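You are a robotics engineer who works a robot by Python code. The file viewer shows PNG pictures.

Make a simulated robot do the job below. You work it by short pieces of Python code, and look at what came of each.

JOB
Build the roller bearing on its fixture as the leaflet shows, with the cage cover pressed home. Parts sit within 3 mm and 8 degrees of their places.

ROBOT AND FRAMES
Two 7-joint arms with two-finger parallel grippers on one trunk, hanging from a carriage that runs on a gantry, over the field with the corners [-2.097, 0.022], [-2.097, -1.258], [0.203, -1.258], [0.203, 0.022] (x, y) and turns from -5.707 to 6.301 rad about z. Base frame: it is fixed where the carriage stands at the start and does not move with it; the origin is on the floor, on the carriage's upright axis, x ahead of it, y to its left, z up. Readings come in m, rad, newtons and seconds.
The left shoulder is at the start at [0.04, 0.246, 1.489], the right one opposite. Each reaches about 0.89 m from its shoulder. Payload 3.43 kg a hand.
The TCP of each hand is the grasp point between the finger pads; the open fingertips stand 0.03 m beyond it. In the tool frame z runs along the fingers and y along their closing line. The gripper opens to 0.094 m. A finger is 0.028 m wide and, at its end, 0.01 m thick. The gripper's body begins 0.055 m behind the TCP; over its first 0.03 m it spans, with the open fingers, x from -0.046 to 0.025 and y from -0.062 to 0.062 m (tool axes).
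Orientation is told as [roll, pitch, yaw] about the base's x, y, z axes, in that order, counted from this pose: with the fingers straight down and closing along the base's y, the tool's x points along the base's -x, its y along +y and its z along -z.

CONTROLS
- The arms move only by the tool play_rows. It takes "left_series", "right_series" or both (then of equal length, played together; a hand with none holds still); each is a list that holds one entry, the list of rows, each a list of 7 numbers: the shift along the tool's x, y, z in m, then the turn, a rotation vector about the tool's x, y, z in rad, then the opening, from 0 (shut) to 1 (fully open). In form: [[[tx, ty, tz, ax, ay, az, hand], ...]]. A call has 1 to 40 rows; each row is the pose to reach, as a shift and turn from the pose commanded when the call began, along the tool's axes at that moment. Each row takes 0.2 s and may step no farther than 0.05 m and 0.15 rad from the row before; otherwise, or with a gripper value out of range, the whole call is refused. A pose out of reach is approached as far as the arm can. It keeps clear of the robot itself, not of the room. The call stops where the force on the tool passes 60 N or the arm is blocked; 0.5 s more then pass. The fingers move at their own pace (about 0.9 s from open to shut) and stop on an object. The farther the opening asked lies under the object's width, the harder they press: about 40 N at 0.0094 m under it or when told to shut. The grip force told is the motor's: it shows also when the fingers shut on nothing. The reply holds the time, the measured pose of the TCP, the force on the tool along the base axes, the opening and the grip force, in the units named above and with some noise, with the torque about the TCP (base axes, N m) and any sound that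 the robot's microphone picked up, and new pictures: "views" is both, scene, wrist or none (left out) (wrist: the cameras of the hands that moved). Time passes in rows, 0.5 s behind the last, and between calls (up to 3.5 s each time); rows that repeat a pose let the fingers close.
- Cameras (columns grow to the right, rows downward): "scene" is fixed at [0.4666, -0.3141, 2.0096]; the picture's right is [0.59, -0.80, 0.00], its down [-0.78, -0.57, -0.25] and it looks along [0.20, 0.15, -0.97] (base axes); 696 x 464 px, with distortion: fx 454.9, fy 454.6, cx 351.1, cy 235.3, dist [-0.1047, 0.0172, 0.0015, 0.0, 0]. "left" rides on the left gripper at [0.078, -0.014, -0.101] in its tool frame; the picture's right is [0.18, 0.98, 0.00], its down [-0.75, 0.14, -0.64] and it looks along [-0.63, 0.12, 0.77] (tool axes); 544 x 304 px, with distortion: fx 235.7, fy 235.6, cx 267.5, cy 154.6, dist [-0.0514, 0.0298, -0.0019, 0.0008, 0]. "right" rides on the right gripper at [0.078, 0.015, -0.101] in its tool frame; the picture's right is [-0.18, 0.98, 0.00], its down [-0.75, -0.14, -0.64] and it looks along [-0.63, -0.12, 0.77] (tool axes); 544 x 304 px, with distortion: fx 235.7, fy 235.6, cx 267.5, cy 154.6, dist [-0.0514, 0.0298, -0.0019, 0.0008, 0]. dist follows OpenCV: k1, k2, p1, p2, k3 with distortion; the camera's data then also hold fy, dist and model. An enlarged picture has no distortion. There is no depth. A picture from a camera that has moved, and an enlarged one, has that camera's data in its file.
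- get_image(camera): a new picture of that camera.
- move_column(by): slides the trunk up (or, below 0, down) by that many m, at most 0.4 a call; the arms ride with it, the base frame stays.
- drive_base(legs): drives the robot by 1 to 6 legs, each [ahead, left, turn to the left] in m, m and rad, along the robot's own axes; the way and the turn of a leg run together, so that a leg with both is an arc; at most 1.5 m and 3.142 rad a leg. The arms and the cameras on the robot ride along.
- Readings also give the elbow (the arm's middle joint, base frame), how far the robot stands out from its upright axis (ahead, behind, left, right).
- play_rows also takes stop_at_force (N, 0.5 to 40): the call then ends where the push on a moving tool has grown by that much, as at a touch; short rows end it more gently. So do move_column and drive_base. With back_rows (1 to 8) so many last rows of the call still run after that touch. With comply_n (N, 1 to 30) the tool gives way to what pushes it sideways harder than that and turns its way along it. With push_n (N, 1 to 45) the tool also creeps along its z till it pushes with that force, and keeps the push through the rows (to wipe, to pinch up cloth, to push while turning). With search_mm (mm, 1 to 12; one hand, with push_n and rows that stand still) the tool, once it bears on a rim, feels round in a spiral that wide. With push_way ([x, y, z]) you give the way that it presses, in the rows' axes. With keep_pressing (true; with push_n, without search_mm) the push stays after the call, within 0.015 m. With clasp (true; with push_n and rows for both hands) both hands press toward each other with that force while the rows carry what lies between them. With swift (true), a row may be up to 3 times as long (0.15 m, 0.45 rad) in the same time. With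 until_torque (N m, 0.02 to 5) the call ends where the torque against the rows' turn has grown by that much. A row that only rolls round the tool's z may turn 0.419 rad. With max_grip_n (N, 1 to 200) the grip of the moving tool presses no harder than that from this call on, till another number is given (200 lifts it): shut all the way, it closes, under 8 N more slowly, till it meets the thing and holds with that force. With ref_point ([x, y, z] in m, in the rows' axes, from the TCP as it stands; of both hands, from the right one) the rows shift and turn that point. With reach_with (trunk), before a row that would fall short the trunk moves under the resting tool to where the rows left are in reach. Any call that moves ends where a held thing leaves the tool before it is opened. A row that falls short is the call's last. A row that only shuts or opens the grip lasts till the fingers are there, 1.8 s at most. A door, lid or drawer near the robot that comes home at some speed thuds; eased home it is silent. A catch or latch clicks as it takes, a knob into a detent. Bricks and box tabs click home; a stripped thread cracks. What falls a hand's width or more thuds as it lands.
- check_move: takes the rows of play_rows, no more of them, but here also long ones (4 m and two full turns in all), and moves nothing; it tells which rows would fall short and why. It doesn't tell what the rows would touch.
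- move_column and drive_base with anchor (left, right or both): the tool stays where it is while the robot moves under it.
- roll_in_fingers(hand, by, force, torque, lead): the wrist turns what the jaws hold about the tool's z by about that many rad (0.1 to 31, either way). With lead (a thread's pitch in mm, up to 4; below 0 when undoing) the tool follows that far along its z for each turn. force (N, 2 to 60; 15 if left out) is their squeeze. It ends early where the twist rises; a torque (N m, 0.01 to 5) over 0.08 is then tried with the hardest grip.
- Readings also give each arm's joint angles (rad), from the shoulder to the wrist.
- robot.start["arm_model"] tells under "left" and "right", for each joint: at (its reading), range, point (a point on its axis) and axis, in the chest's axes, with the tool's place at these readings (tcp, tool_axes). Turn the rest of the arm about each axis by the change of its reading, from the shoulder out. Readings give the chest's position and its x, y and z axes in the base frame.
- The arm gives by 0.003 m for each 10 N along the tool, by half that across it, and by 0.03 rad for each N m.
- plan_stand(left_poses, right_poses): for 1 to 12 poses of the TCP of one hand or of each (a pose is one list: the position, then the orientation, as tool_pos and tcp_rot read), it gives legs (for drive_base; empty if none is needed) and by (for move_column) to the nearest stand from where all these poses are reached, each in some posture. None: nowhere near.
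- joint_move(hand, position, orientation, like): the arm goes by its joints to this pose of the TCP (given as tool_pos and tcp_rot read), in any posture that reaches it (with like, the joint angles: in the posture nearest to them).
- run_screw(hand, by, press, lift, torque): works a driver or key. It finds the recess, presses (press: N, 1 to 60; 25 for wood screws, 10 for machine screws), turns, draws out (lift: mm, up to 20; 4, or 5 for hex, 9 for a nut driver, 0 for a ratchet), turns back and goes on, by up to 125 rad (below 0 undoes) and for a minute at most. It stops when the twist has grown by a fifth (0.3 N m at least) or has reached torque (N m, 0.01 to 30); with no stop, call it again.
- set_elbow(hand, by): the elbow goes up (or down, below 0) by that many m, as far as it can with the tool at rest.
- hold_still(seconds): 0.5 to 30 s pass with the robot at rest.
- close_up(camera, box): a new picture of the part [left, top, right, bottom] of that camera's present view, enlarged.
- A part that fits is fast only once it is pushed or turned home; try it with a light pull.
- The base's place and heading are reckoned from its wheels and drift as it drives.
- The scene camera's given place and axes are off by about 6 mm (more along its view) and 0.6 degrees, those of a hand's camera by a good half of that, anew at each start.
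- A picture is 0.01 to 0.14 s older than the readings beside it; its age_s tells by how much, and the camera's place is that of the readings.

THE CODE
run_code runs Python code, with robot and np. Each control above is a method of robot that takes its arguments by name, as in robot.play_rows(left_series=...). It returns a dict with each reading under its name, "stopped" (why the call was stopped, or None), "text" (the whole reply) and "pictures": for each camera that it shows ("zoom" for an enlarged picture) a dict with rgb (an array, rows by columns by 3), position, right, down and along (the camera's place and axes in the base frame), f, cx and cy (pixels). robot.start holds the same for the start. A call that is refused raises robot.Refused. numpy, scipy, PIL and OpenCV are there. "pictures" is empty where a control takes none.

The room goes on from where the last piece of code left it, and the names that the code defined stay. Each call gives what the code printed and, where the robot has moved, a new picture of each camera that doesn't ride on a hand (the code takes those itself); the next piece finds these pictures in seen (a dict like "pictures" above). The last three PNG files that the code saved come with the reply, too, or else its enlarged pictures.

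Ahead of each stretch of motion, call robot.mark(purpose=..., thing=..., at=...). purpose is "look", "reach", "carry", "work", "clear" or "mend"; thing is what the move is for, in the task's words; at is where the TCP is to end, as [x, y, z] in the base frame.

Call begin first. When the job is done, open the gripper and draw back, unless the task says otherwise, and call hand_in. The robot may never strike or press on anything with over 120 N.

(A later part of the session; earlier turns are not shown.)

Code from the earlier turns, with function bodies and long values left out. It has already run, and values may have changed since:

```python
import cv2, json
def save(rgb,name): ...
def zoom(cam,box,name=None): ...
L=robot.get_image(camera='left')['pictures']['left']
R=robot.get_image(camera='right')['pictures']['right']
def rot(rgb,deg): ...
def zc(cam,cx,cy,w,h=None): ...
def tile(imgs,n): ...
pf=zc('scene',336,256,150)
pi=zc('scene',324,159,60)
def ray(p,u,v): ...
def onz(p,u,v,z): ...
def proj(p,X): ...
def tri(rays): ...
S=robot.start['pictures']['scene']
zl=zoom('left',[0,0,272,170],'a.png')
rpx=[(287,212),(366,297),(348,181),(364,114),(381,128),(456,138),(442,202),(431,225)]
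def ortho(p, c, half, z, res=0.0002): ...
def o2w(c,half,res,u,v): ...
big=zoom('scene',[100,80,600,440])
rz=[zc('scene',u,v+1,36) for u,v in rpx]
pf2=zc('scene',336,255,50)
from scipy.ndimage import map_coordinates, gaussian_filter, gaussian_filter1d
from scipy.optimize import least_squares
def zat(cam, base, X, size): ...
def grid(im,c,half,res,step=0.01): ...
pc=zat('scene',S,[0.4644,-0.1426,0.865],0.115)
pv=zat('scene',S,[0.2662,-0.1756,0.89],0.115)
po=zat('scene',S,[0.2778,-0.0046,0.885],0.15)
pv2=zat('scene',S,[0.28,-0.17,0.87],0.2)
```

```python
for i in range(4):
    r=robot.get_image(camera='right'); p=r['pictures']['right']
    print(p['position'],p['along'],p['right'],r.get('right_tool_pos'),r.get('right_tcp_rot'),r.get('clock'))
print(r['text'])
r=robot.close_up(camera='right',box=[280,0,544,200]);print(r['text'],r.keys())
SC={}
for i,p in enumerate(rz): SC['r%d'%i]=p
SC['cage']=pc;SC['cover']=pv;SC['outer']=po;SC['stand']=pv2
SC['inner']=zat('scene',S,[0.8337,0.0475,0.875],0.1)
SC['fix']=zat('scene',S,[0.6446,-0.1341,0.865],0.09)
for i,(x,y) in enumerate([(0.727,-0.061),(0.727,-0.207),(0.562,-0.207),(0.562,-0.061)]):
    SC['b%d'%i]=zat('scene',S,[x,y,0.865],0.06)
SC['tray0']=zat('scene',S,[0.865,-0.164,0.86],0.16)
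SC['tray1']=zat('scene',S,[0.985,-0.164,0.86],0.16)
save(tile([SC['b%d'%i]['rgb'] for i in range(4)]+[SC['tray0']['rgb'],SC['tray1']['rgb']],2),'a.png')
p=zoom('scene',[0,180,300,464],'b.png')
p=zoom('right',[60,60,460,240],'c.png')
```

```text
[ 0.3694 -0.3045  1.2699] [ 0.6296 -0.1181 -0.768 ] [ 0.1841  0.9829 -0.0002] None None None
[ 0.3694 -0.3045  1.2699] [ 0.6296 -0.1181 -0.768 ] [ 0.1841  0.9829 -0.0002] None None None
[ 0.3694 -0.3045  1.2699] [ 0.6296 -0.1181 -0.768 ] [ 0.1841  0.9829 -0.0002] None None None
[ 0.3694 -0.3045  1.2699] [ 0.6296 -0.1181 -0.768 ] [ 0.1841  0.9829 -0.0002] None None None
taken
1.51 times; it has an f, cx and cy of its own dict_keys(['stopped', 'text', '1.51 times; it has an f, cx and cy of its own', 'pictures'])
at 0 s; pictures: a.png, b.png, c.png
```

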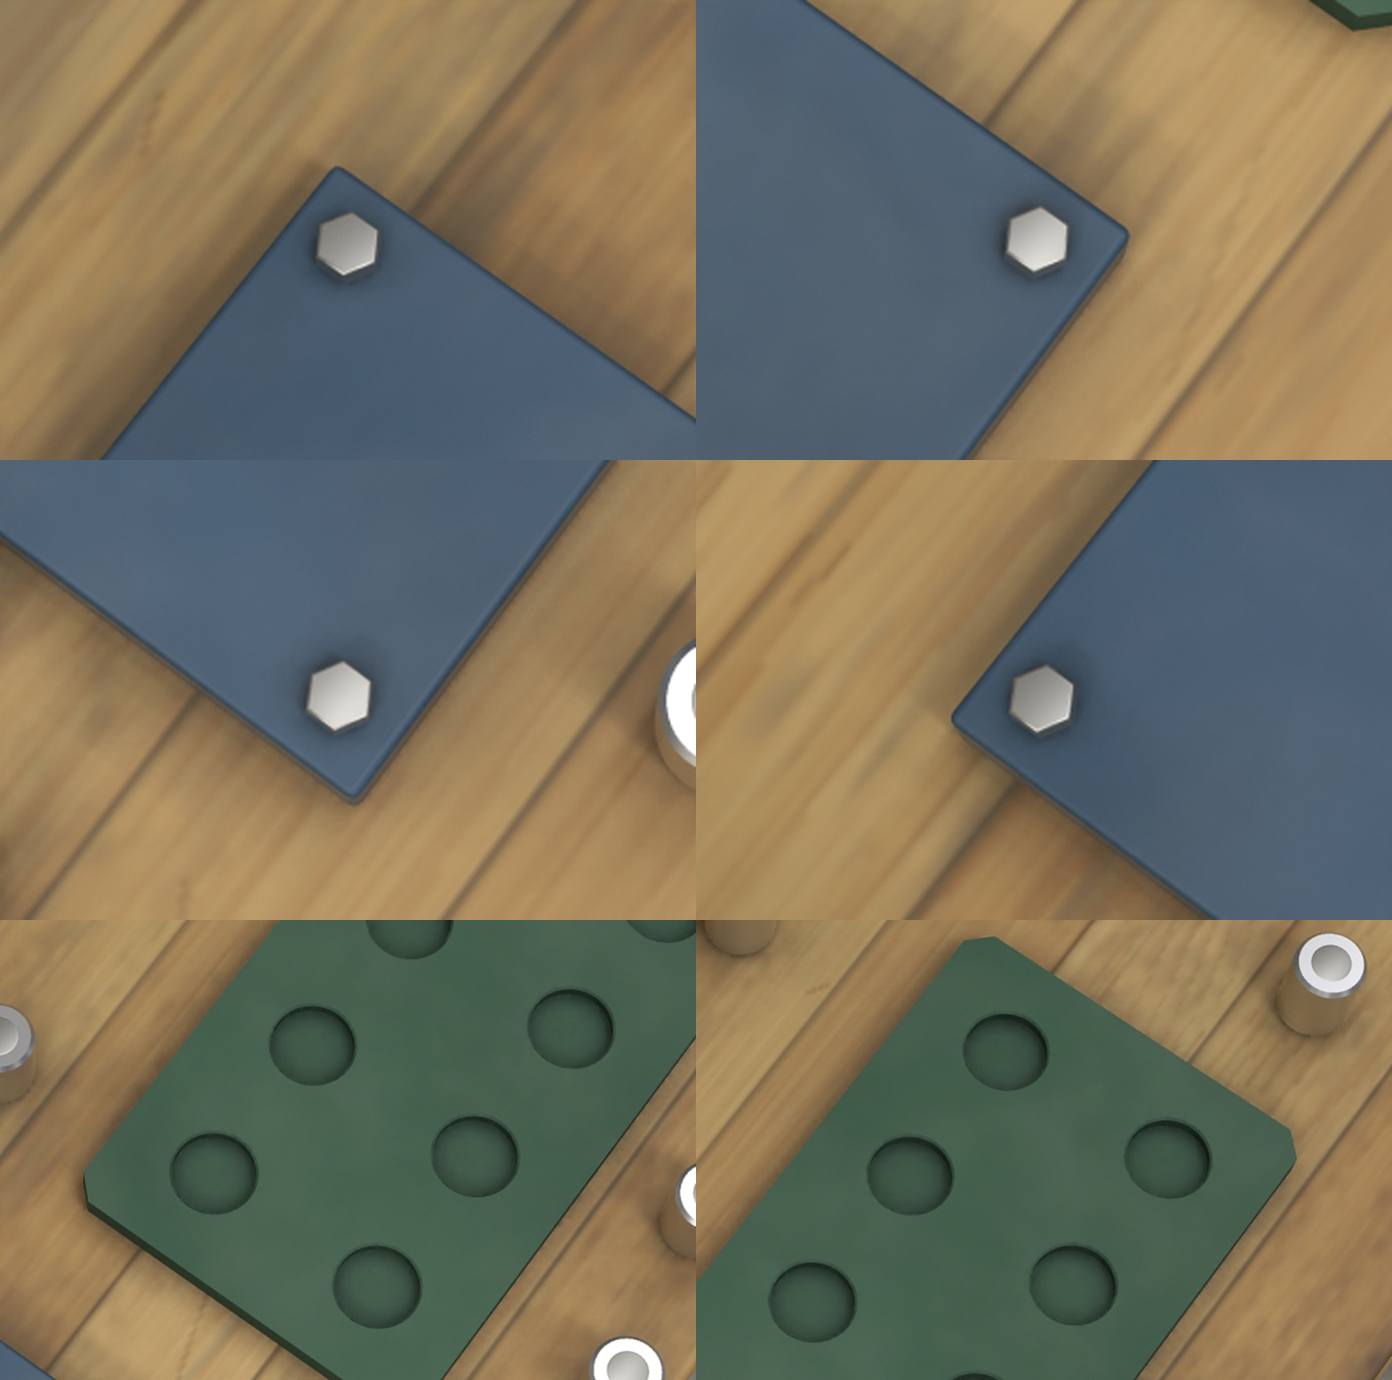

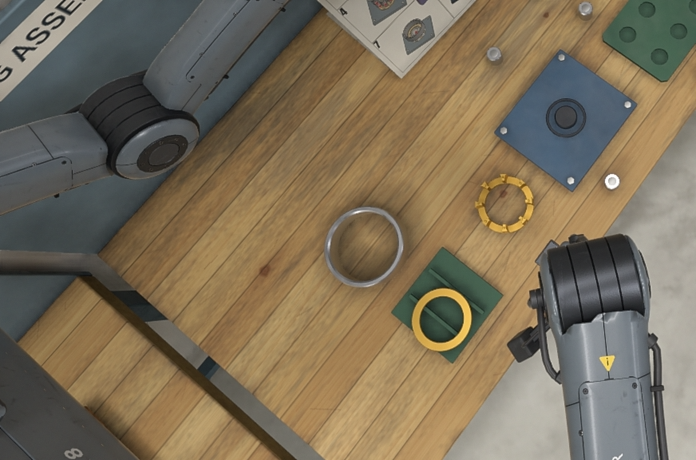

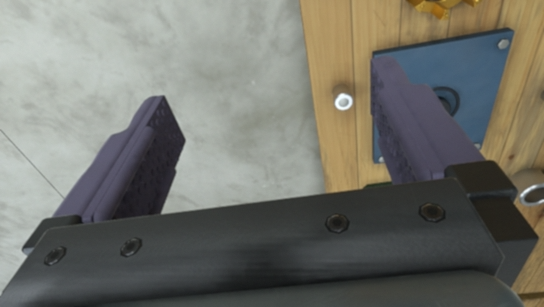

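```python
from scipy.spatial.transform import Rotation as Rot
roll0=np.array([onz(S,u,v,0.885) for u,v in rpx])
def P6(x,y,z,yaw=0,pitch=0): return [float(x),float(y),float(z),0.,float(pitch),float(yaw)]
allp=[P6(x,y,0.895,0.3) for x,y,_ in roll0]+[P6(0.645,-0.134,0.92,0.5),P6(0.464,-0.18,0.9,0),P6(0.275,-0.21,0.895,0),P6(0.335,0.0,0.9,1.57)]
print(robot.plan_stand(right_poses=allp)['text'])
print(robot.plan_stand(right_poses=allp[:9])['text'])
print(robot.plan_stand(right_poses=allp[:10])['text'])
print(robot.plan_stand(left_poses=allp[:9])['text'])
print(robot.plan_stand(left_poses=allp)['text'])
AM=robot.start['arm_model']
R0=np.diag([-1.,1,-1])
def Rof(rpy): return Rot.from_euler('xyz',rpy).as_matrix()@R0
def rpyof(R): return Rot.from_matrix(R@R0).as_euler('xyz')
def fk(side,q):
    m=AM[side];R=np.eye(3);t=np.zeros(3);pts=[]
    for i in range(7):
        a=np.array(m['axis'][i]);a/=np.linalg.norm(a);p=np.array(m['point'][i])
        pts.append(R@p+t)
        Ri=Rot.from_rotvec(a*(q[i]-m['at'][i])).as_matrix()
        t=R@(p-Ri@p)+t;R=R@Ri
    return R@np.array(m['tcp'])+t,R@np.array(m['tool_axes']).T,np.array(pts)
print(fk('right',np.zeros(7)));print(fk('left',np.zeros(7)))
# back panel height: edge points on plane y=0.352
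for uv in [(0,168),(80,90),(165,3)]:
    o,d=ray(S,*uv);print(o+d*(0.352-o[1])/d[1])
```

```text
legs: None
by: None
legs: None
by: None
legs: None
by: None
legs: None
by: None
legs: None
by: None
(array([ 0.0402, -0.2464, -0.8899]), array([[-1.    , -0.    ,  0.0002],
       [-0.    ,  1.    , -0.0002],
       [-0.0002, -0.0002, -1.    ]]), array([[ 0.04  , -0.1732,  0.    ],
       [ 0.04  , -0.2462,  0.    ],
       [ 0.04  , -0.2462, -0.1016],
       [ 0.0714, -0.2462, -0.3388],
       [ 0.0401, -0.2463, -0.6217],
       [ 0.0402, -0.2463, -0.6999],
       [ 0.0402, -0.2463, -0.7549]]))
(array([ 0.0399,  0.2462, -0.8901]), array([[-1.    , -0.0001,  0.0001],
       [-0.0001,  1.    ,  0.    ],
       [-0.0001,  0.    , -1.    ]]), array([[ 0.04  ,  0.1732,  0.    ],
       [ 0.04  ,  0.2462,  0.    ],
       [ 0.0401,  0.2462, -0.1016],
       [ 0.0713,  0.2462, -0.3388],
       [ 0.0399,  0.2462, -0.6219],
       [ 0.0399,  0.2462, -0.7001],
       [ 0.0399,  0.2462, -0.7551]]))
[0.3467 0.352  1.329 ]
[0.5398 0.352  1.3176]
[0.7698 0.352  1.3217]
at 0 s; pictures: scene
```

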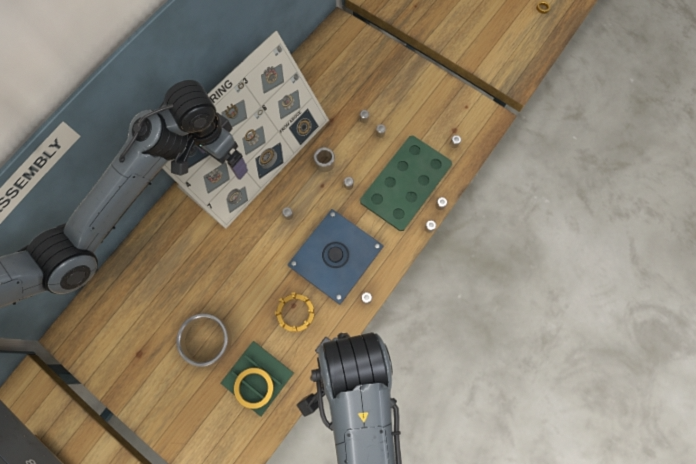

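```python
import time
t=time.time()
for i,p in enumerate(allp):
    print(i,np.round(p[:2],3),robot.plan_stand(right_poses=[p])['text'].replace('\n',' '),'| L',robot.plan_stand(left_poses=[p])['text'].replace('\n',' '))
print(time.time()-t)
for i in (3,4,5):
    for pit in (-0.3,-0.6):
        p=P6(*roll0[i][:2],0.895,0,pit)
        print(i,pit,robot.plan_stand(right_poses=[p])['text'].replace('\n',' '),'| L',robot.plan_stand(left_poses=[p])['text'].replace('\n',' '))
```

```text
0 [0.655 0.032] legs: [[0.15, 0.0, 0.0]] by: -0.3 | L legs: [[0.15, 0.0, 0.0]] by: -0.2
1 [ 0.599 -0.262] legs: [[0.075, 0.0, 0.0]] by: -0.2 | L legs: [[0.203, -0.15, 0.0]] by: -0.2
2 [ 0.818 -0.044] legs: [[0.203, 0.0, 0.0], [0.0, 0.0, 0.262]] by: -0.3 | L legs: [[0.203, -0.075, 0.0], [0.0, 0.0, -0.262]] by: -0.3
3 [1.005 0.039] legs: [[0.203, 0.0192, 0.0], [0.0, 0.0, 1.047]] by: -0.4 | L legs: [[0.203, 0.0, 0.0], [0.0, 0.0, -1.047]] by: -0.4
4 [ 0.997 -0.024] legs: [[0.203, 0.0192, 0.0], [0.0, 0.0, 1.047]] by: -0.4 | L legs: [[0.203, -0.075, 0.0], [0.0, 0.0, -1.047]] by: -0.4
5 [ 1.096 -0.206] legs: [[0.203, -0.075, 0.0], [0.0, 0.0, 1.047]] by: -0.4 | L legs: [[0.203, -0.225, 0.0], [0.0, 0.0, -1.047]] by: -0.4
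6 [ 0.918 -0.277] legs: [[0.203, -0.075, 0.0], [0.0, 0.0, 0.524]] by: -0.3 | L legs: [[0.203, -0.15, 0.0], [0.0, 0.0, -1.047]] by: -0.2
7 [ 0.848 -0.288] legs: [[0.203, 0.0, 0.0], [0.0, 0.0, 0.262]] by: -0.3 | L legs: [[0.203, -0.225, 0.0], [0.0, 0.0, -0.524]] by: -0.3
8 [ 0.645 -0.134] legs: [[0.15, 0.0, 0.0]] by: -0.1 | L legs: [[0.203, -0.15, 0.0]] by: -0.1
9 [ 0.464 -0.18 ] legs: [] by: -0.1 | L legs: [[0.15, -0.15, 0.0]] by: 0.0
10 [ 0.275 -0.21 ] legs: [] by: 0.0 | L legs: [[0.0, -0.075, 0.0]] by: -0.1
11 [0.335 0.   ] legs: [] by: 0.0 | L legs: [] by: 0.0
7.7523016929626465
3 -0.3 legs: [[0.203, 0.0192, 0.0], [0.0, 0.0, 1.047]] by: -0.2 | L legs: [[0.203, 0.0, 0.0], [0.0, 0.0, -1.047]] by: -0.2
3 -0.6 legs: [[0.15, 0.0, 0.0], [0.0, 0.0, 1.047]] by: -0.3 | L legs: [[0.203, -0.075, 0.0], [0.0, 0.0, -0.524]] by: -0.3
4 -0.3 legs: [[0.203, 0.0, 0.0], [0.0, 0.0, 1.047]] by: -0.2 | L legs: [[0.203, 0.0, 0.0], [0.0, 0.0, -1.047]] by: -0.2
4 -0.6 legs: [[0.203, 0.0192, 0.0], [0.0, 0.0, 0.524]] by: -0.3 | L legs: [[0.203, -0.075, 0.0], [0.0, 0.0, -0.524]] by: -0.3
5 -0.3 legs: [[0.203, -0.075, 0.0], [0.0, 0.0, 1.047]] by: -0.4 | L legs: [[0.203, -0.225, 0.0], [0.0, 0.0, -1.047]] by: -0.4
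5 -0.6 legs: [[0.203, -0.075, 0.0], [0.0, 0.0, 1.047]] by: -0.4 | L legs: [[0.203, -0.225, 0.0], [0.0, 0.0, -1.047]] by: -0.4
at 0 s; pictures: scene
```

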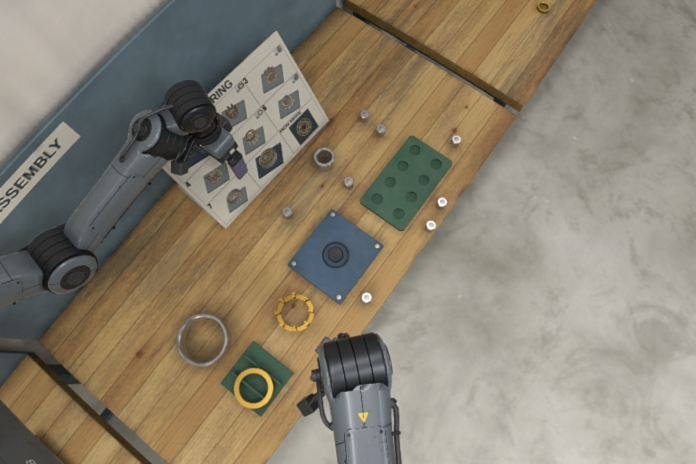

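```python
def Rz(a): return Rot.from_euler('z',a).as_matrix()
def mkrow(p0,Ra,p,Rb,h):
    return [float(v) for v in np.r_[Ra.T@(np.array(p)-p0),Rot.from_matrix(Ra.T@Rb).as_rotvec(),h]]
st=robot.start
def emul(side,base,head,zc_,wps):
    p0=np.array(st[side+'_tool_pos']);Ra=Rof(st[side+'_tcp_rot'])
    rows=[]
    for w in wps:
        x,y,z,yaw=w[:4];zz=w[4] if len(w)>4 else zc_
        p=Rz(-head)@np.array([x-base[0],y-base[1],0])+[0,0,z+1.4886-zz]
        rows.append(mkrow(p0,Ra,p,Rof([0,0,np.radians(yaw)-head]),1))
    try: return robot.check_move(**{side+'_series':[rows]})['text']
    except robot.Refused as e: return 'REF '+str(e)
B=(0.2,-0.2);H=-1.2
print(emul('left',B,H,1.4886,[(0.50,-0.15,1.0,-90),(0.505,-0.146,0.9,-95),(0.505,-0.146,0.95,-95),(0.68,-0.15,0.95,-112),(0.68,-0.15,0.91,-112),(0.68,-0.15,0.98,-112),
   (0.6,-0.26,0.98,-90),(0.6,-0.26,0.895,-90),(0.6,-0.26,0.96,-90),(0.686,-0.134,0.96,-90),(0.656,0.034,0.96,-45),(0.656,0.034,0.895,-45),(0.92,-0.277,0.895,-45),(0.834,0.047,0.9,-45)]))
for zc_ in (1.35,1.3,1.25):
    print(zc_,emul('left',B,H,zc_,[(0.68,-0.15,0.98,-90),(1.097,-0.206,0.96,-45),(1.097,-0.206,0.895,-45),(1.097,-0.206,0.96,-45),(0.645,-0.09,0.96,0),(0.645,-0.09,0.91,0),(0.645,-0.09,0.96,0),(1.005,0.039,0.96,0),(1.005,0.039,0.895,0),(1.005,0.039,0.96,0),(0.60,-0.134,0.96,-90),(0.60,-0.134,0.91,-90)]))
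for zc_ in (1.4886,1.6):
    print(zc_,emul('left',B,H,zc_,[(0.68,-0.15,0.98,-90),(0.30,-0.176,0.96,-90),(0.30,-0.176,0.89,-90),(0.30,-0.176,0.96,-90),(0.68,-0.134,0.96,-90),(0.337,0,0.96,-90),(0.337,0,0.89,-90),(0.337,0,0.96,-90),(0.70,-0.134,0.96,-90)]))
```

```text
left hand would fall short: row 1, 2, 3, 4, 5, 6, 7, 8, 9, 10, 11, 12, 13, 14 (row 1: the arm would meet the robot's body; short by 0.562 m and 0.349 rad; another posture of the arm reaches the last pose; with reach_with the robot looks for a place from which the rows are in reach)
1.35 left hand would fall short: row 1, 2, 3, 4, 5, 6, 7, 8, 9, 10, 11, 12 (row 1: the arm would meet the robot's body; short by 0.56 m and 0.367 rad; another posture of the arm reaches the last pose; with reach_with the robot looks for a place from which the rows are in reach)
1.3 left hand would fall short: row 1, 2, 3, 4, 5, 6, 7, 8, 9, 10, 11, 12 (row 1: the arm would meet the robot's body; short by 0.562 m and 0.367 rad; the last pose is in reach with the trunk moved by 0.05 m; with reach_with the robot looks for a place from which the rows are in reach)
1.25 left hand would fall short: row 1, 2, 3, 4, 5, 6, 7, 8, 9, 10, 11, 12 (row 1: the arm would meet the robot's body; short by 0.566 m and 0.367 rad; the last pose is in reach with the trunk moved by 0.1 m; with reach_with the robot looks for a place from which the rows are in reach)
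1.4886 left hand would fall short: row 1, 2, 3, 4, 5, 6, 7, 8, 9 (row 1: the arm would meet the robot's body; short by 0.575 m and 0.349 rad; another posture of the arm reaches the last pose; with reach_with the robot looks for a place from which the rows are in reach)
1.6 left hand would fall short: row 1, 2, 3, 4, 5, 6, 7, 8, 9 (row 1: the arm would meet the robot's body; short by 0.595 m and 0.332 rad; another posture of the arm reaches the last pose; with reach_with the robot looks for a place from which the rows are in reach)
at 0 s; pictures: scene
```

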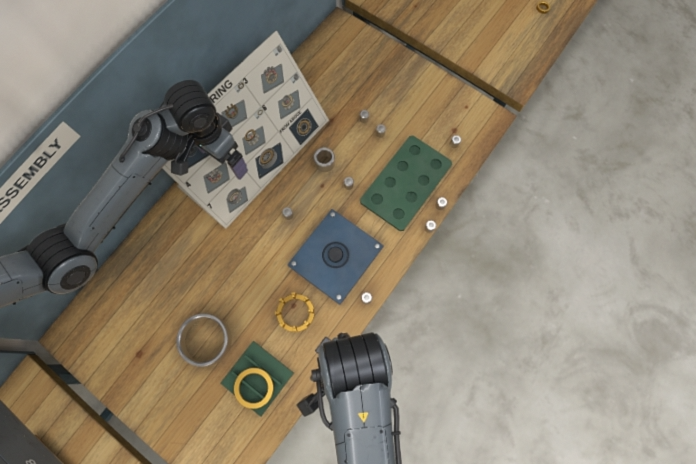

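```python
def chk(side,wps): return emul(side,(0,0),0,1.4886,wps)
print(1,chk('left',[(0.62,0.15,1.1,0),(0.55,0.2,1.05,0),(0.45,0.25,1.0,0),(0.3,0.3,1.0,0),(0.2,0.3,1.0,0),(0.1,0.3,1.0,0),(0.06,0.3,0.9,0)]))
print(2,chk('left',[(0.55,0.15,1.157,0),(0.5,0.2,1.1,0)]))
print(3,chk('left',[(0.3,0.3,0.95,0),(0.1,0.3,0.95,0)]))
print(4,chk('left',[(0.46,-0.1,1.05,-40)]))
print(5,chk('right',[(0.464,-0.18,1.0,0),(0.464,-0.18,0.9,0),(0.464,-0.18,0.96,0),(0.6,-0.15,0.96,0),(0.6,-0.15,0.91,0)]))
for B,H in (((0.2,-0.25),1.3),):
  for zc_ in (1.4886,1.35,1.3,1.25,1.15):
    print(zc_,emul('right',B,H,zc_,[(0.68,-0.15,0.98,45),(0.68,-0.15,0.91,45),(0.92,-0.277,0.895,45),(1.005,0.039,0.96,45),(1.005,0.039,0.895,45),(1.097,-0.206,0.96,45),(1.097,-0.206,0.895,45),(1.097,-0.206,0.96,45),(0.645,-0.09,0.96,0),(0.645,-0.09,0.91,0),(0.645,-0.09,0.96,0),(0.60,-0.134,0.96,90),(0.60,-0.134,0.91,90)]))
```

```text
1 left hand would fall short: row 5, 7 (row 5: the arm would meet the robot's body; short by 0.1 m and 0.0 rad; another posture of the arm reaches the last pose; with reach_with the robot looks for a place from which the rows are in reach)
2 left hand would fall short: row 1, 2 (row 1: the arm would meet the robot's body; short by 0.06 m and 0.0 rad; another posture of the arm reaches the last pose; with reach_with the robot looks for a place from which the rows are in reach)
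3 left hand would fall short: row 1, 2 (row 1: the arm would meet the robot's body; short by 0.285 m and 0.0 rad; another posture of the arm reaches the last pose; with reach_with the robot looks for a place from which the rows are in reach)
4 left hand would fall short: row 1 (row 1: the arm would meet the robot's body; short by 0.166 m and 0.367 rad; another posture of the arm reaches the last pose; with reach_with the robot looks for a place from which the rows are in reach)
5 every row is in reach
1.4886 right hand would fall short: row 4, 5, 6, 7, 8 (row 4: joint 3 at its end (1 is at the shoulder); short by 0.045 m and 0.0 rad; another posture of the arm reaches the last pose; with reach_with the robot looks for a place from which the rows are in reach)
1.35 right hand would fall short: row 5, 9, 10, 11, 12 (row 5: joint 3 at its end (1 is at the shoulder); short by 0.01 m and 0.0 rad; another posture of the arm reaches the last pose; with reach_with the robot looks for a place from which the rows are in reach)
1.3 right hand would fall short: row 9, 10, 11, 12 (row 9: joint 5, 7 at its end (1 is at the shoulder); short by 0.115 m and 0.192 rad; another posture of the arm reaches the last pose; with reach_with the robot looks for a place from which the rows are in reach)
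1.25 right hand would fall short: row 1, 2, 3, 4, 6, 8, 9, 10, 11, 12, 13 (row 1: joint 3, 5 at its end (1 is at the shoulder); short by 0.083 m and 0.175 rad; the last pose is in reach with the trunk moved by 0.05 m; with reach_with the robot looks for a place from which the rows are in reach)
1.15 right hand would fall short: row 1, 2, 3, 4, 5, 6, 7, 8, 9, 10, 11, 12, 13 (row 1: joint 3, 5 at its end (1 is at the shoulder); short by 0.127 m and 0.227 rad; the last pose is in reach with the trunk moved by -0.25 m; with reach_with the robot looks for a place from which the rows are in reach)
at 0 s; pictures: scene
```

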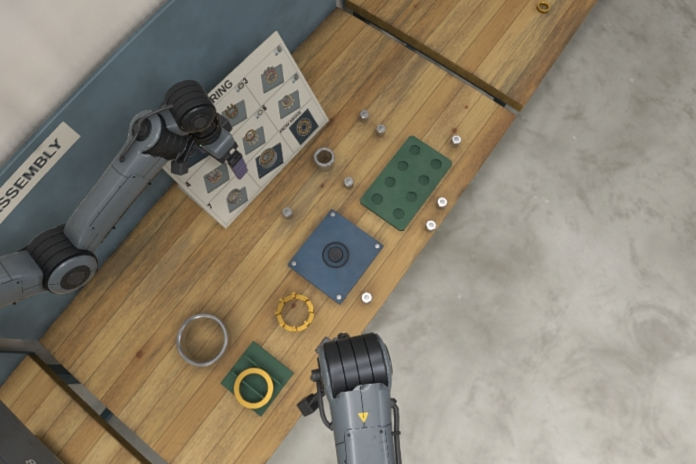

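```python
def emul2(B,H,pre,wps,side='left'):
    p0=np.array(st[side+'_tool_pos']);Ra=Rof(st[side+'_tcp_rot'])
    rows=[mkrow(p0,Ra,w[:3],Rof([0,0,np.radians(w[3])]),1) for w in pre]
    for x,y,z,yaw,zz in wps:
        p=Rz(-H)@np.array([x-B[0],y-B[1],0])+[0,0,z+1.4886-zz]
        rows.append(mkrow(p0,Ra,p,Rof([0,0,np.radians(yaw)-H]),1))
    try: t=robot.check_move(**{side+'_series':[rows]})['text']
    except robot.Refused as e: t='REF '+str(e)
    return t.replace('; with reach_with the robot looks for a place from which the rows are in reach','').replace('left hand would fall short: ','').replace(' (1 is at the shoulder)','')
for B,H in (((0.2,-0.18),-1.2),((0.2,-0.24),-1.05)):
  pre=[(0.58,0.2,1.07,-10),(0.4,0.25,1.0,-25)]
  Z=1.4886
  print('cage',emul2(B,H,pre,[(0.505,-0.146,0.97,-95,Z),(0.505,-0.146,0.9,-95,Z),(0.505,-0.146,0.95,-95,Z),(0.68,-0.15,0.95,-112,Z),(0.68,-0.15,0.91,-112,Z),(0.68,-0.15,0.96,-112,Z),
   (0.6,-0.26,0.96,-90,Z),(0.6,-0.26,0.895,-90,Z),(0.6,-0.26,0.96,-90,Z),(0.686,-0.134,0.96,-90,Z),(0.656,0.034,0.96,-45,Z),(0.656,0.034,0.895,-45,Z),(0.92,-0.277,0.895,-45,Z),(0.834,0.047,0.9,-45,Z),(0.645,-0.09,0.96,0,Z),(0.615,-0.105,0.96,-135,Z)]))
  for Z in (1.4,1.35,1.3):
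    for yaw in (-90,-45,0):
      print('far',Z,yaw,emul2(B,H,pre,[(0.68,-0.15,0.96,-90,1.4886),(0.9,-0.2,0.96,yaw,Z),(1.097,-0.206,0.96,yaw,Z),(1.097,-0.206,0.895,yaw,Z),(1.097,-0.206,0.96,yaw,Z),(0.645,-0.134,0.96,yaw,Z),(0.645,-0.134,0.91,yaw,Z),(0.645,-0.134,0.96,yaw,Z),(1.005,0.039,0.96,yaw,Z),(1.005,0.039,0.895,yaw,Z),(1.005,0.039,0.96,yaw,Z),(0.645,-0.134,0.96,yaw,Z),(0.645,-0.134,0.91,yaw,Z)]))
  for Z in (1.4886,1.58):
    print('cover',Z,emul2(B,H,pre,[(0.68,-0.15,0.96,-90,Z),(0.31,-0.176,0.95,-90,Z),(0.31,-0.176,0.89,-90,Z),(0.31,-0.176,0.95,-90,Z),(0.68,-0.134,0.95,-90,Z),(0.337,0,0.96,-90,Z),(0.337,0,0.89,-90,Z),(0.337,0,0.96,-90,Z),(0.70,-0.134,0.96,-90,Z)]))
```

```text
cage row 2, 3, 4, 5, 6, 7, 8, 9, 10, 11, 12, 13, 14, 15, 17, 18 (row 2: the arm would meet the robot's body; short by 0.151 m and 0.209 rad; another posture of the arm reaches the last pose)
far 1.4 -90 row 2, 3, 4, 5, 6, 7, 8, 9, 10, 11, 12, 13, 14, 15 (row 2: the arm would meet the robot's body; short by 0.151 m and 0.209 rad; another posture of the arm reaches the last pose)
far 1.4 -45 row 2, 3, 4, 5, 6, 7, 8, 9, 10, 11, 12, 13, 14, 15 (row 2: the arm would meet the robot's body; short by 0.151 m and 0.209 rad; another posture of the arm reaches the last pose)
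far 1.4 0 row 2, 3, 4, 5, 6, 7, 8, 9, 10, 11, 12, 13, 14, 15 (row 2: the arm would meet the robot's body; short by 0.151 m and 0.209 rad; another posture of the arm reaches the last pose)
far 1.35 -90 row 2, 3, 4, 5, 6, 7, 8, 9, 10, 11, 12, 13, 14, 15 (row 2: the arm would meet the robot's body; short by 0.151 m and 0.209 rad; another posture of the arm reaches the last pose)
far 1.35 -45 row 2, 3, 4, 5, 6, 7, 8, 9, 10, 11, 12, 13, 14, 15 (row 2: the arm would meet the robot's body; short by 0.151 m and 0.209 rad; another posture of the arm reaches the last pose)
far 1.35 0 row 2, 3, 4, 5, 6, 7, 8, 9, 10, 11, 12, 13, 14, 15 (row 2: the arm would meet the robot's body; short by 0.151 m and 0.209 rad; another posture of the arm reaches the last pose)
far 1.3 -90 row 2, 3, 4, 5, 6, 7, 8, 9, 10, 11, 12, 13, 14, 15 (row 2: the arm would meet the robot's body; short by 0.151 m and 0.209 rad; another posture of the arm reaches the last pose)
far 1.3 -45 row 2, 3, 4, 5, 6, 7, 8, 9, 10, 11, 12, 13, 14, 15 (row 2: the arm would meet the robot's body; short by 0.151 m and 0.209 rad; another posture of the arm reaches the last pose)
far 1.3 0 row 2, 3, 4, 5, 6, 7, 8, 9, 10, 11, 12, 13, 14, 15 (row 2: the arm would meet the robot's body; short by 0.151 m and 0.209 rad; another posture of the arm reaches the last pose)
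cover 1.4886 row 2, 3, 4, 5, 6, 7, 8, 9, 10, 11 (row 2: the arm would meet the robot's body; short by 0.151 m and 0.209 rad; another posture of the arm reaches the last pose)
cover 1.58 row 2, 3, 4, 5, 6, 7, 8, 9, 10, 11 (row 2: the arm would meet the robot's body; short by 0.151 m and 0.209 rad; another posture of the arm reaches the last pose)
cage row 2, 3, 4, 5, 6, 7, 8, 9, 10, 11, 12, 13, 14, 15, 17, 18 (row 2: the arm would meet the robot's body; short by 0.151 m and 0.209 rad; another posture of the arm reaches the last pose)
far 1.4 -90 row 2, 3, 4, 5, 6, 7, 8, 9, 10, 11, 12, 13, 14, 15 (row 2: the arm would meet the robot's body; short by 0.151 m and 0.209 rad; another posture of the arm reaches the last pose)
far 1.4 -45 row 2, 3, 4, 5, 6, 7, 8, 9, 10, 11, 12, 13, 14, 15 (row 2: the arm would meet the robot's body; short by 0.151 m and 0.209 rad; another posture of the arm reaches the last pose)
far 1.4 0 row 2, 3, 4, 5, 6, 7, 14 (row 2: the arm would meet the robot's body; short by 0.151 m and 0.209 rad; another posture of the arm reaches the last pose)
far 1.35 -90 row 2, 3, 4, 5, 6, 7, 8, 9, 10, 11, 12, 13, 14, 15 (row 2: the arm would meet the robot's body; short by 0.151 m and 0.209 rad; another posture of the arm reaches the last pose)
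far 1.35 -45 row 2, 3, 4, 5, 6, 7, 8, 9, 10, 11, 12, 13, 14, 15 (row 2: the arm would meet the robot's body; short by 0.151 m and 0.209 rad; another posture of the arm reaches the last pose)
far 1.35 0 row 2, 3, 4, 5, 6, 7, 8, 9, 10, 11, 12, 13, 14, 15 (row 2: the arm would meet the robot's body; short by 0.151 m and 0.209 rad; another posture of the arm reaches the last pose)
far 1.3 -90 row 2, 3, 4, 5, 6, 7, 8, 9, 10, 11, 12, 13, 14, 15 (row 2: the arm would meet the robot's body; short by 0.151 m and 0.209 rad; another posture of the arm reaches the last pose)
far 1.3 -45 row 2, 3, 4, 5, 6, 7, 8, 9, 10, 11, 12, 13, 14, 15 (row 2: the arm would meet the robot's body; short by 0.151 m and 0.209 rad; another posture of the arm reaches the last pose)
far 1.3 0 row 2, 3, 4, 5, 6, 7, 8, 9, 10, 11, 12, 13, 14, 15 (row 2: the arm would meet the robot's body; short by 0.151 m and 0.209 rad; another posture of the arm reaches the last pose)
cover 1.4886 row 2, 3, 4, 5, 6, 7, 8, 9, 10, 11 (row 2: the arm would meet the robot's body; short by 0.151 m and 0.209 rad; another posture of the arm reaches the last pose)
cover 1.58 row 2, 3, 4, 5, 6, 7, 8, 9, 10, 11 (row 2: the arm would meet the robot's body; short by 0.151 m and 0.209 rad; another posture of the arm reaches the last pose)
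at 0 s; pictures: scene
```

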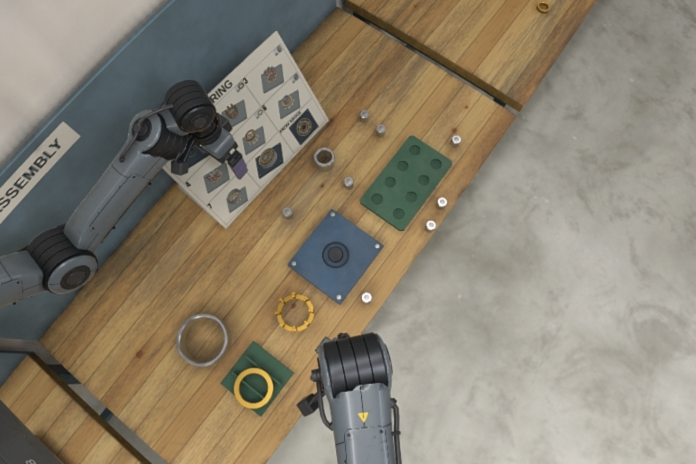

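```python
def ik(side,p,R,q0,w=1e-3,margin=0.02):
    rg=np.array(AM[side]['range']);lo=rg[:,0]+margin;hi=rg[:,1]-margin
    q0=np.clip(q0,lo+1e-3,hi-1e-3)
    def f(q):
        pp,RR,_=fk(side,q)
        return np.r_[pp-p,0.3*Rot.from_matrix(RR@R.T).as_rotvec(),w*(q-q0)]
    s=least_squares(f,q0,bounds=(lo,hi),max_nfev=60)
    return s.x,np.linalg.norm(s.fun[:6])
B,H=(0.2,-0.18),-1.2
for pre in ([(0.58,0.2,1.0,0),(0.35,0.28,0.92,-10)],[(0.58,0.2,1.0,0),(0.35,0.28,0.85,-10)],[(0.58,0.2,1.0,0),(0.3,0.1,0.92,-10)]):
  Z=1.4886
  print('cage',emul2(B,H,pre,[(0.505,-0.146,0.95,-95,Z),(0.505,-0.146,0.9,-95,Z),(0.505,-0.146,0.94,-95,Z),(0.68,-0.15,0.94,-112,Z),(0.68,-0.15,0.91,-112,Z),(0.68,-0.15,0.96,-112,Z),
   (0.6,-0.26,0.96,-90,Z),(0.6,-0.26,0.895,-90,Z),(0.6,-0.26,0.96,-90,Z),(0.686,-0.134,0.96,-90,Z),(0.656,0.034,0.96,-45,Z),(0.656,0.034,0.895,-45,Z),(0.92,-0.277,0.895,-45,Z),(0.834,0.047,0.9,-45,Z),(0.645,-0.09,0.96,0,Z),(0.615,-0.105,0.96,-135,Z)]))
pre=[(0.58,0.2,1.0,0),(0.35,0.28,0.92,-10)]
for Z in (1.4,1.35,1.3):
    for yaw in (-90,-45,0):
      print('far',Z,yaw,emul2(B,H,pre,[(0.68,-0.15,0.96,-90,1.4886),(0.9,-0.2,0.96,yaw,Z),(1.097,-0.206,0.96,yaw,Z),(1.097,-0.206,0.895,yaw,Z),(1.097,-0.206,0.96,yaw,Z),(0.645,-0.134,0.96,yaw,Z),(0.645,-0.134,0.91,yaw,Z),(0.645,-0.134,0.96,yaw,Z),(1.005,0.039,0.96,yaw,Z),(1.005,0.039,0.895,yaw,Z),(1.005,0.039,0.96,yaw,Z),(0.645,-0.134,0.96,yaw,Z),(0.645,-0.134,0.91,yaw,Z)]))
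rng=np.random.default_rng(0)
def fam(side,B,H,Z,x,y,z,yaw,n=40,pitch=0):
    p=Rz(-H)@np.array([x-B[0],y-B[1],z-Z]);R=Rz(-H)@Rof([0,pitch,np.radians(yaw)])
    rg=np.array(AM[side]['range']);out=[]
    for i in range(n):
        q,e=ik(side,p,R,rng.uniform(rg[:,0],rg[:,1]),w=1e-4)
        if e<5e-4:
            el=Rz(H)@fk(side,q)[2][3]+[B[0],B[1],Z];out.append(np.r_[q,el])
    out=np.array(sorted(out,key=lambda v:v[2]))
    return out[::max(1,len(out)//7)] if len(out) else out
for a in [(1.4886,0.645,-0.134,0.96,-45),(1.35,0.645,-0.134,0.96,-45),(1.3,1.097,-0.206,0.895,-45),(1.4886,0.505,-0.146,0.94,-95)]:
    print(a);print(np.round(fam('left',B,H,*a),2))
```

```text
cage every row is in reach
cage every row is in reach
cage every row is in reach
far 1.4 -90 row 3, 6, 7, 9 (row 3: the arm would meet the robot's body; short by 0.156 m and 0.122 rad; another posture of the arm reaches the last pose)
far 1.4 -45 row 3, 6, 7, 8 (row 3: the arm would meet the robot's body; short by 0.156 m and 0.122 rad; another posture of the arm reaches the last pose)
far 1.4 0 row 3, 4, 5, 6, 7, 8, 9, 10, 11, 12, 14, 15 (row 3: the arm would meet the robot's body; short by 0.156 m and 0.122 rad; another posture of the arm reaches the last pose)
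far 1.35 -90 row 3, 6, 8, 9, 11, 12, 13, 14, 15 (row 3: the arm would meet the robot's body; short by 0.156 m and 0.122 rad; another posture of the arm reaches the last pose)
far 1.35 -45 row 3, 6, 8, 9, 11, 12, 13, 14, 15 (row 3: the arm would meet the robot's body; short by 0.156 m and 0.122 rad; another posture of the arm reaches the last pose)
far 1.35 0 row 3, 4, 5, 6, 8, 9, 10, 11, 12, 14, 15 (row 3: the arm would meet the robot's body; short by 0.156 m and 0.122 rad; another posture of the arm reaches the last pose)
far 1.3 -90 row 3, 4, 5, 8, 9, 10, 11, 14, 15 (row 3: the arm would meet the robot's body; short by 0.156 m and 0.122 rad; another posture of the arm reaches the last pose)
far 1.3 -45 row 3, 4, 5, 8, 9, 10, 11, 14, 15 (row 3: the arm would meet the robot's body; short by 0.156 m and 0.122 rad; another posture of the arm reaches the last pose)
far 1.3 0 row 3, 4, 5, 6, 7, 8, 9, 10, 11, 12, 13, 14, 15 (row 3: the arm would meet the robot's body; short by 0.156 m and 0.122 rad; another posture of the arm reaches the last pose)
(1.4886, 0.645, -0.134, 0.96, -45)
[[ 1.28  1.61 -2.52  2.13 -0.38 -0.51  2.14  0.76 -0.    1.46]
 [ 0.61  1.59 -1.87  2.13 -0.36 -0.51  2.16  0.76 -0.01  1.47]
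 [-0.76  1.62 -0.53  2.13 -0.32 -0.5   2.18  0.77 -0.02  1.47]
 [-1.12  0.98  0.29  2.1  -0.85 -0.64  1.84  0.66  0.12  1.38]
 [-0.77  0.3   0.64  2.04 -1.45 -0.94  1.49  0.48  0.1   1.24]
 [ 2.95  1.55  2.06  2.13 -0.34 -0.5   2.17  0.76 -0.02  1.47]
 [ 2.71  1.54  2.3   2.13 -0.33 -0.5   2.17  0.76 -0.02  1.47]
 [ 1.33  0.24  2.54  2.1   0.82 -0.63  2.91  0.65 -0.38  1.39]
 [ 2.45  1.53  2.55  2.13 -0.32 -0.5   2.18  0.77 -0.02  1.47]]
(1.35, 0.645, -0.134, 0.96, -45)
[[ 1.71  2.21 -2.22  2.47 -1.28 -0.47  2.21  0.65  0.14  1.31]
 [ 1.05  2.02 -1.88  2.48 -0.87 -0.42  2.25  0.7   0.09  1.4 ]
 [ 0.03  2.03 -1.19  2.49 -0.4  -0.39  2.32  0.74 -0.02  1.48]
 [-0.68 -0.08  0.59  2.48  0.82 -1.99 -0.88  0.37  0.05  1.07]
 [-0.55 -0.25  0.75  2.49  0.53 -1.97 -0.84  0.33 -0.01  1.05]
 [ 2.95  1.06  2.08  2.49 -0.27 -0.39  2.34  0.75 -0.06  1.49]
 [ 1.73  0.31  2.24  2.48  0.96 -0.43  2.53  0.68 -0.38  1.38]]
(1.3, 1.097, -0.206, 0.895, -45)
[[ 1.17  1.01 -2.55  0.18 -0.57  1.11  1.94  0.76 -0.19  1.2 ]
 [ 1.17  1.01 -2.55  0.18 -0.57  1.11  1.94  0.76 -0.19  1.2 ]
 [ 1.17  1.01 -2.55  0.18 -0.57  1.11  1.94  0.76 -0.19  1.2 ]
 [ 1.17  1.01 -2.55  0.18 -0.57  1.11  1.94  0.76 -0.19  1.2 ]
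 [ 0.87  1.04  0.45  0.05 -0.53 -1.24 -0.17  0.77 -0.15  1.22]
 [ 0.87  1.04  0.45  0.06 -0.53 -1.25 -0.17  0.77 -0.15  1.22]
 [ 0.76  1.01  0.57  0.18 -0.57 -1.31 -0.13  0.77 -0.15  1.2 ]
 [ 0.99  0.93  0.66  0.05  0.53 -1.24 -1.17  0.77 -0.18  1.22]
 [ 0.65  0.94  0.72  0.34 -0.5  -1.41 -0.2   0.76 -0.15  1.17]
 [ 0.64  0.93  0.74  0.37 -0.48 -1.42 -0.22  0.76 -0.15  1.16]
 [ 0.63  0.92  0.75  0.38 -0.46 -1.43 -0.24  0.75 -0.15  1.16]
 [ 0.6   0.84  0.82  0.52 -0.12 -1.51 -0.56  0.74 -0.16  1.14]
 [ 0.6   0.85  0.82  0.51 -0.21 -1.5  -0.48  0.74 -0.16  1.14]]
(1.4886, 0.505, -0.146, 0.94, -95)
[[ 1.01  1.12 -2.55  2.23 -0.12 -0.89  1.58  0.77 -0.14  1.38]
 [ 0.74  1.24 -2.22  2.23 -0.19 -0.9   1.46  0.76 -0.09  1.38]
 [ 0.08  1.3  -1.47  2.23 -0.28 -0.91  1.31  0.75 -0.02  1.37]
 [-0.77  1.11 -0.48  2.23 -0.43 -0.95  1.05  0.69  0.07  1.35]
 [-1.01 -0.06  0.32  2.22 -0.63 -1.15 -0.1   0.34  0.12  1.28]
 [-0.94 -0.38  0.45  2.22 -0.45 -1.21 -0.59  0.25  0.06  1.28]
 [ 2.73  1.89  2.22  2.23 -0.35 -0.93  1.2   0.72  0.02  1.36]
 [ 2.51  1.96  2.48  2.23 -0.39 -0.94  1.12  0.71  0.05  1.36]]
at 0 s; pictures: scene
```

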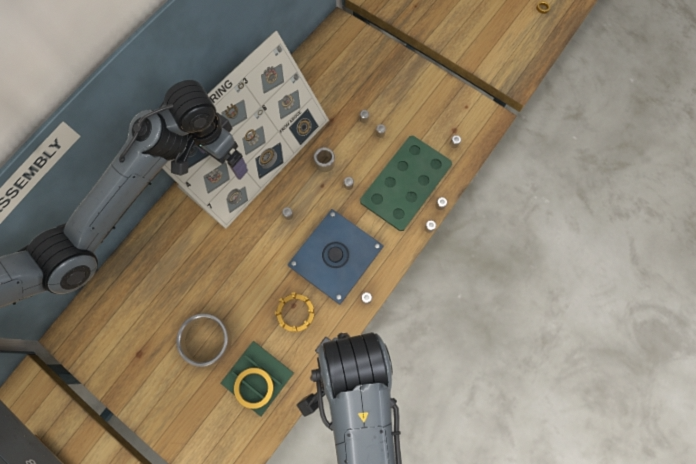

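```python
def shape(th,hexa):
    if hexa is None: return np.ones_like(th)
    return 1/np.cos(((th-hexa+np.pi/6)%(np.pi/3))-np.pi/6)
def sample(p,X,sig=0.7):
    key='_s%.1f'%sig
    if key not in p: p[key]=cv2.GaussianBlur(p['rgb'].astype(np.float32),(0,0),sig)
    sh=X.shape[:-1];uv=proj(p,X.reshape(-1,3)).reshape(*sh,2).astype(np.float32)
    Hh,W=p['rgb'].shape[:2]
    ok=(uv[...,0]>2)&(uv[...,0]<W-3)&(uv[...,1]>2)&(uv[...,1]<Hh-3)
    return np.stack([map_coordinates(p[key][...,k],[uv[...,1],uv[...,0]],order=1,mode='nearest') for k in range(3)],-1),ok
def coarse(p,c,rs,search,hexa=None,res=0.0002):
    half=max(rs)*1.2+search+0.002
    im=cv2.GaussianBlur(ortho(p,c,half,c[2],res).astype(np.float32).mean(2),(0,0),1.2)
    im=np.log(im+25)
    gx=cv2.Sobel(im,cv2.CV_32F,1,0);gy=cv2.Sobel(im,cv2.CV_32F,0,1);m2=gx*gx+gy*gy+0.06**2
    A=(gx*gx-gy*gy)/m2;Bq=2*gx*gy/m2
    n=im.shape[0];k=int(search/res);acc=np.zeros((2*k+1,2*k+1));cc=(n-1)/2
    for r in rs:
        th=np.linspace(0,2*np.pi,120,endpoint=False);rr=r*shape(th,hexa)/res
        for t,q in zip(th,rr):
            u=int(round(cc-q*np.sin(t)));v=int(round(cc-q*np.cos(t)))
            tn=t if hexa is None else hexa+np.round((t-hexa)/(np.pi/3))*np.pi/3
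            nx,ny=-np.sin(tn),-np.cos(tn)
            acc+=A[v-k:v+k+1,u-k:u+k+1]*(nx*nx-ny*ny)+Bq[v-k:v+k+1,u-k:u+k+1]*2*nx*ny
    j,i=np.unravel_index(acc.argmax(),acc.shape)
    return np.array([c[0]-(j-k)*res,c[1]-(i-k)*res,c[2]]),acc.max()/120/len(rs)
def edges(p,c,r,w,pol=0,hexa=None,N=120,arc=None,Rm=None):
    th=np.linspace(0,2*np.pi,N,endpoint=False) if arc is None else np.linspace(arc[0],arc[1],N)
    d=np.linspace(-w,w,41);rr=r*shape(th,hexa)[:,None]+d[None]
    Rm=np.eye(3) if Rm is None else Rm
    X=np.stack([rr*np.cos(th)[:,None],rr*np.sin(th)[:,None],0*rr],-1)@Rm.T+c
    I,ok=sample(p,X);G=gaussian_filter1d(I,max(1,0.00006/(d[1]-d[0])),axis=1,order=1,mode='nearest')/(d[1]-d[0])*1e-3
    g=np.linalg.norm(G,axis=2)/1.73 if pol==0 else pol*G.mean(2)
    j=g[:,2:-2].argmax(1)+2;i=np.arange(len(th))
    a,b,e=g[i,j-1],g[i,j],g[i,j+1]
    good=ok.all(1)&(b>a)&(b>e)&(b>8)
    off=0.5*(a-e)/np.minimum(a-2*b+e,-1e-6);q=rr[i,j]+np.clip(off,-1,1)*(d[1]-d[0])
    P=np.stack([q*np.cos(th),q*np.sin(th),0*q],-1)@Rm.T+c
    return P[good]
def fitc(p,c,r,pol=0,hexa=None,ws=(0.001,0.0006,0.0005),fixr=False,arc=None,N=120):
    c=np.array(c,float)
    for w in ws:
        P=edges(p,c,r,w,pol,hexa,N,arc)
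        if len(P)<12: return None
        def f(x):
            D=P[:,:2]-x[:2];return (np.linalg.norm(D,axis=1)/shape(np.arctan2(D[:,1],D[:,0]),hexa)-(r if fixr else x[2]))*1e3
        s=least_squares(f,[c[0],c[1],r],loss='cauchy',f_scale=0.08,x_scale=1e-3)
        c[:2]=s.x[:2];r=r if fixr else s.x[2]
    inl=np.abs(s.fun)<0.2
    return dict(c=c,r=r,uv=proj(p,P[inl]),q=inl.sum()/N,rms=float(np.sqrt(np.mean(s.fun[inl]**2))))
def over(p,fits,sc=1):
    im=cv2.resize(p['rgb'].astype(np.uint8),None,fx=sc,fy=sc,interpolation=cv2.INTER_CUBIC)
    for f in fits:
        if f is None: continue
        for u,v in (f['uv'] if isinstance(f,dict) else f):
            U,V=int(round((u+.5)*sc-.5)),int(round((v+.5)*sc-.5))
            if 0<=U<im.shape[1] and 0<=V<im.shape[0]: im[V,U]=(255,0,0)
    return im
def radial(p,c,r0,r1):
    rr=np.arange(r0,r1,0.00005);th=np.linspace(0,2*np.pi,180)
    X=np.stack([rr[None]*np.cos(th)[:,None],rr[None]*np.sin(th)[:,None],0*rr[None]*th[:,None]],-1)+c
    I,ok=sample(p,X);g=np.median(np.abs(np.gradient(I.mean(2),axis=1)),0)
    from scipy.signal import find_peaks
    k,_=find_peaks(g,prominence=0.4);return [(round(rr[i]*1e3,2),round(float(g[i]),1)) for i in k]
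c,s=coarse(SC['r1'],roll0[1],[0.007,0.0115],0.004);print(c,s,radial(SC['r1'],c,0.004,0.016))
c,s=coarse(SC['fix'],np.array([0.6446,-0.1341,0.875]),[0.017],0.005);f=fitc(SC['fix'],c,0.017,-1);print('spig',f['c'],f['r'],f['q'],radial(SC['fix'],f['c'],0.012,0.022))
c,s=coarse(SC['fix'],np.array([0.6446,-0.1341,0.865]),[0.030],0.005);print(c,radial(SC['fix'],c,0.026,0.038))
c,s=coarse(SC['inner'],np.array([0.8337,0.0475,0.89]),[0.022,0.026],0.005);print('inner',c,radial(SC['inner'],c,0.016,0.032))
c,s=coarse(SC['outer'],np.array([0.275,-0.003,0.89]),[0.0575,0.062],0.005);print('outer',c,radial(SC['outer'],c,0.05,0.066))
c,s=coarse(SC['cover'],np.array([0.259,-0.173,0.865]),[0.0358,0.0476],0.005);print('cover',c,radial(SC['cover'],c,0.03,0.052))
save(tile([grid(ortho(SC['fix'],[0.6446,-0.1341],0.04,0.865,0.000125),None,0.04,0.000125),grid(ortho(SC['inner'],[0.8337,0.0475],0.04,0.89,0.000125),None,0.04,0.000125),grid(ortho(SC['b1'],[0.727,-0.207],0.02,0.865,0.0000625),None,0.02,0.0000625),grid(ortho(SC['r5'],roll0[5]-[0.01,0,0],0.03,0.885,0.0001),None,0.03,0.0001)],2),'a.png')
```

```text
[ 0.5988 -0.2643  0.885 ] 0.9784073775373477 [(np.float64(7.1), 6.2), (np.float64(11.5), 12.6)]
spig [ 0.6424 -0.1344  0.875 ] 0.017601935684761 1.0 [(np.float64(17.6), 2.4), (np.float64(19.35), 1.0)]
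[ 0.642  -0.1349  0.865 ] [(np.float64(30.05), 2.5), (np.float64(31.0), 1.1), (np.float64(35.1), 2.9)]
inner [0.8353 0.0481 0.89  ] [(np.float64(21.45), 3.5), (np.float64(25.9), 2.4)]
outer [ 0.2748 -0.0026  0.89  ] [(np.float64(55.25), 0.5), (np.float64(57.6), 2.9), (np.float64(62.25), 1.9)]
cover [ 0.2588 -0.173   0.865 ] [(np.float64(36.15), 7.2), (np.float64(47.5), 6.5)]
at 0 s; pictures: a.png
```

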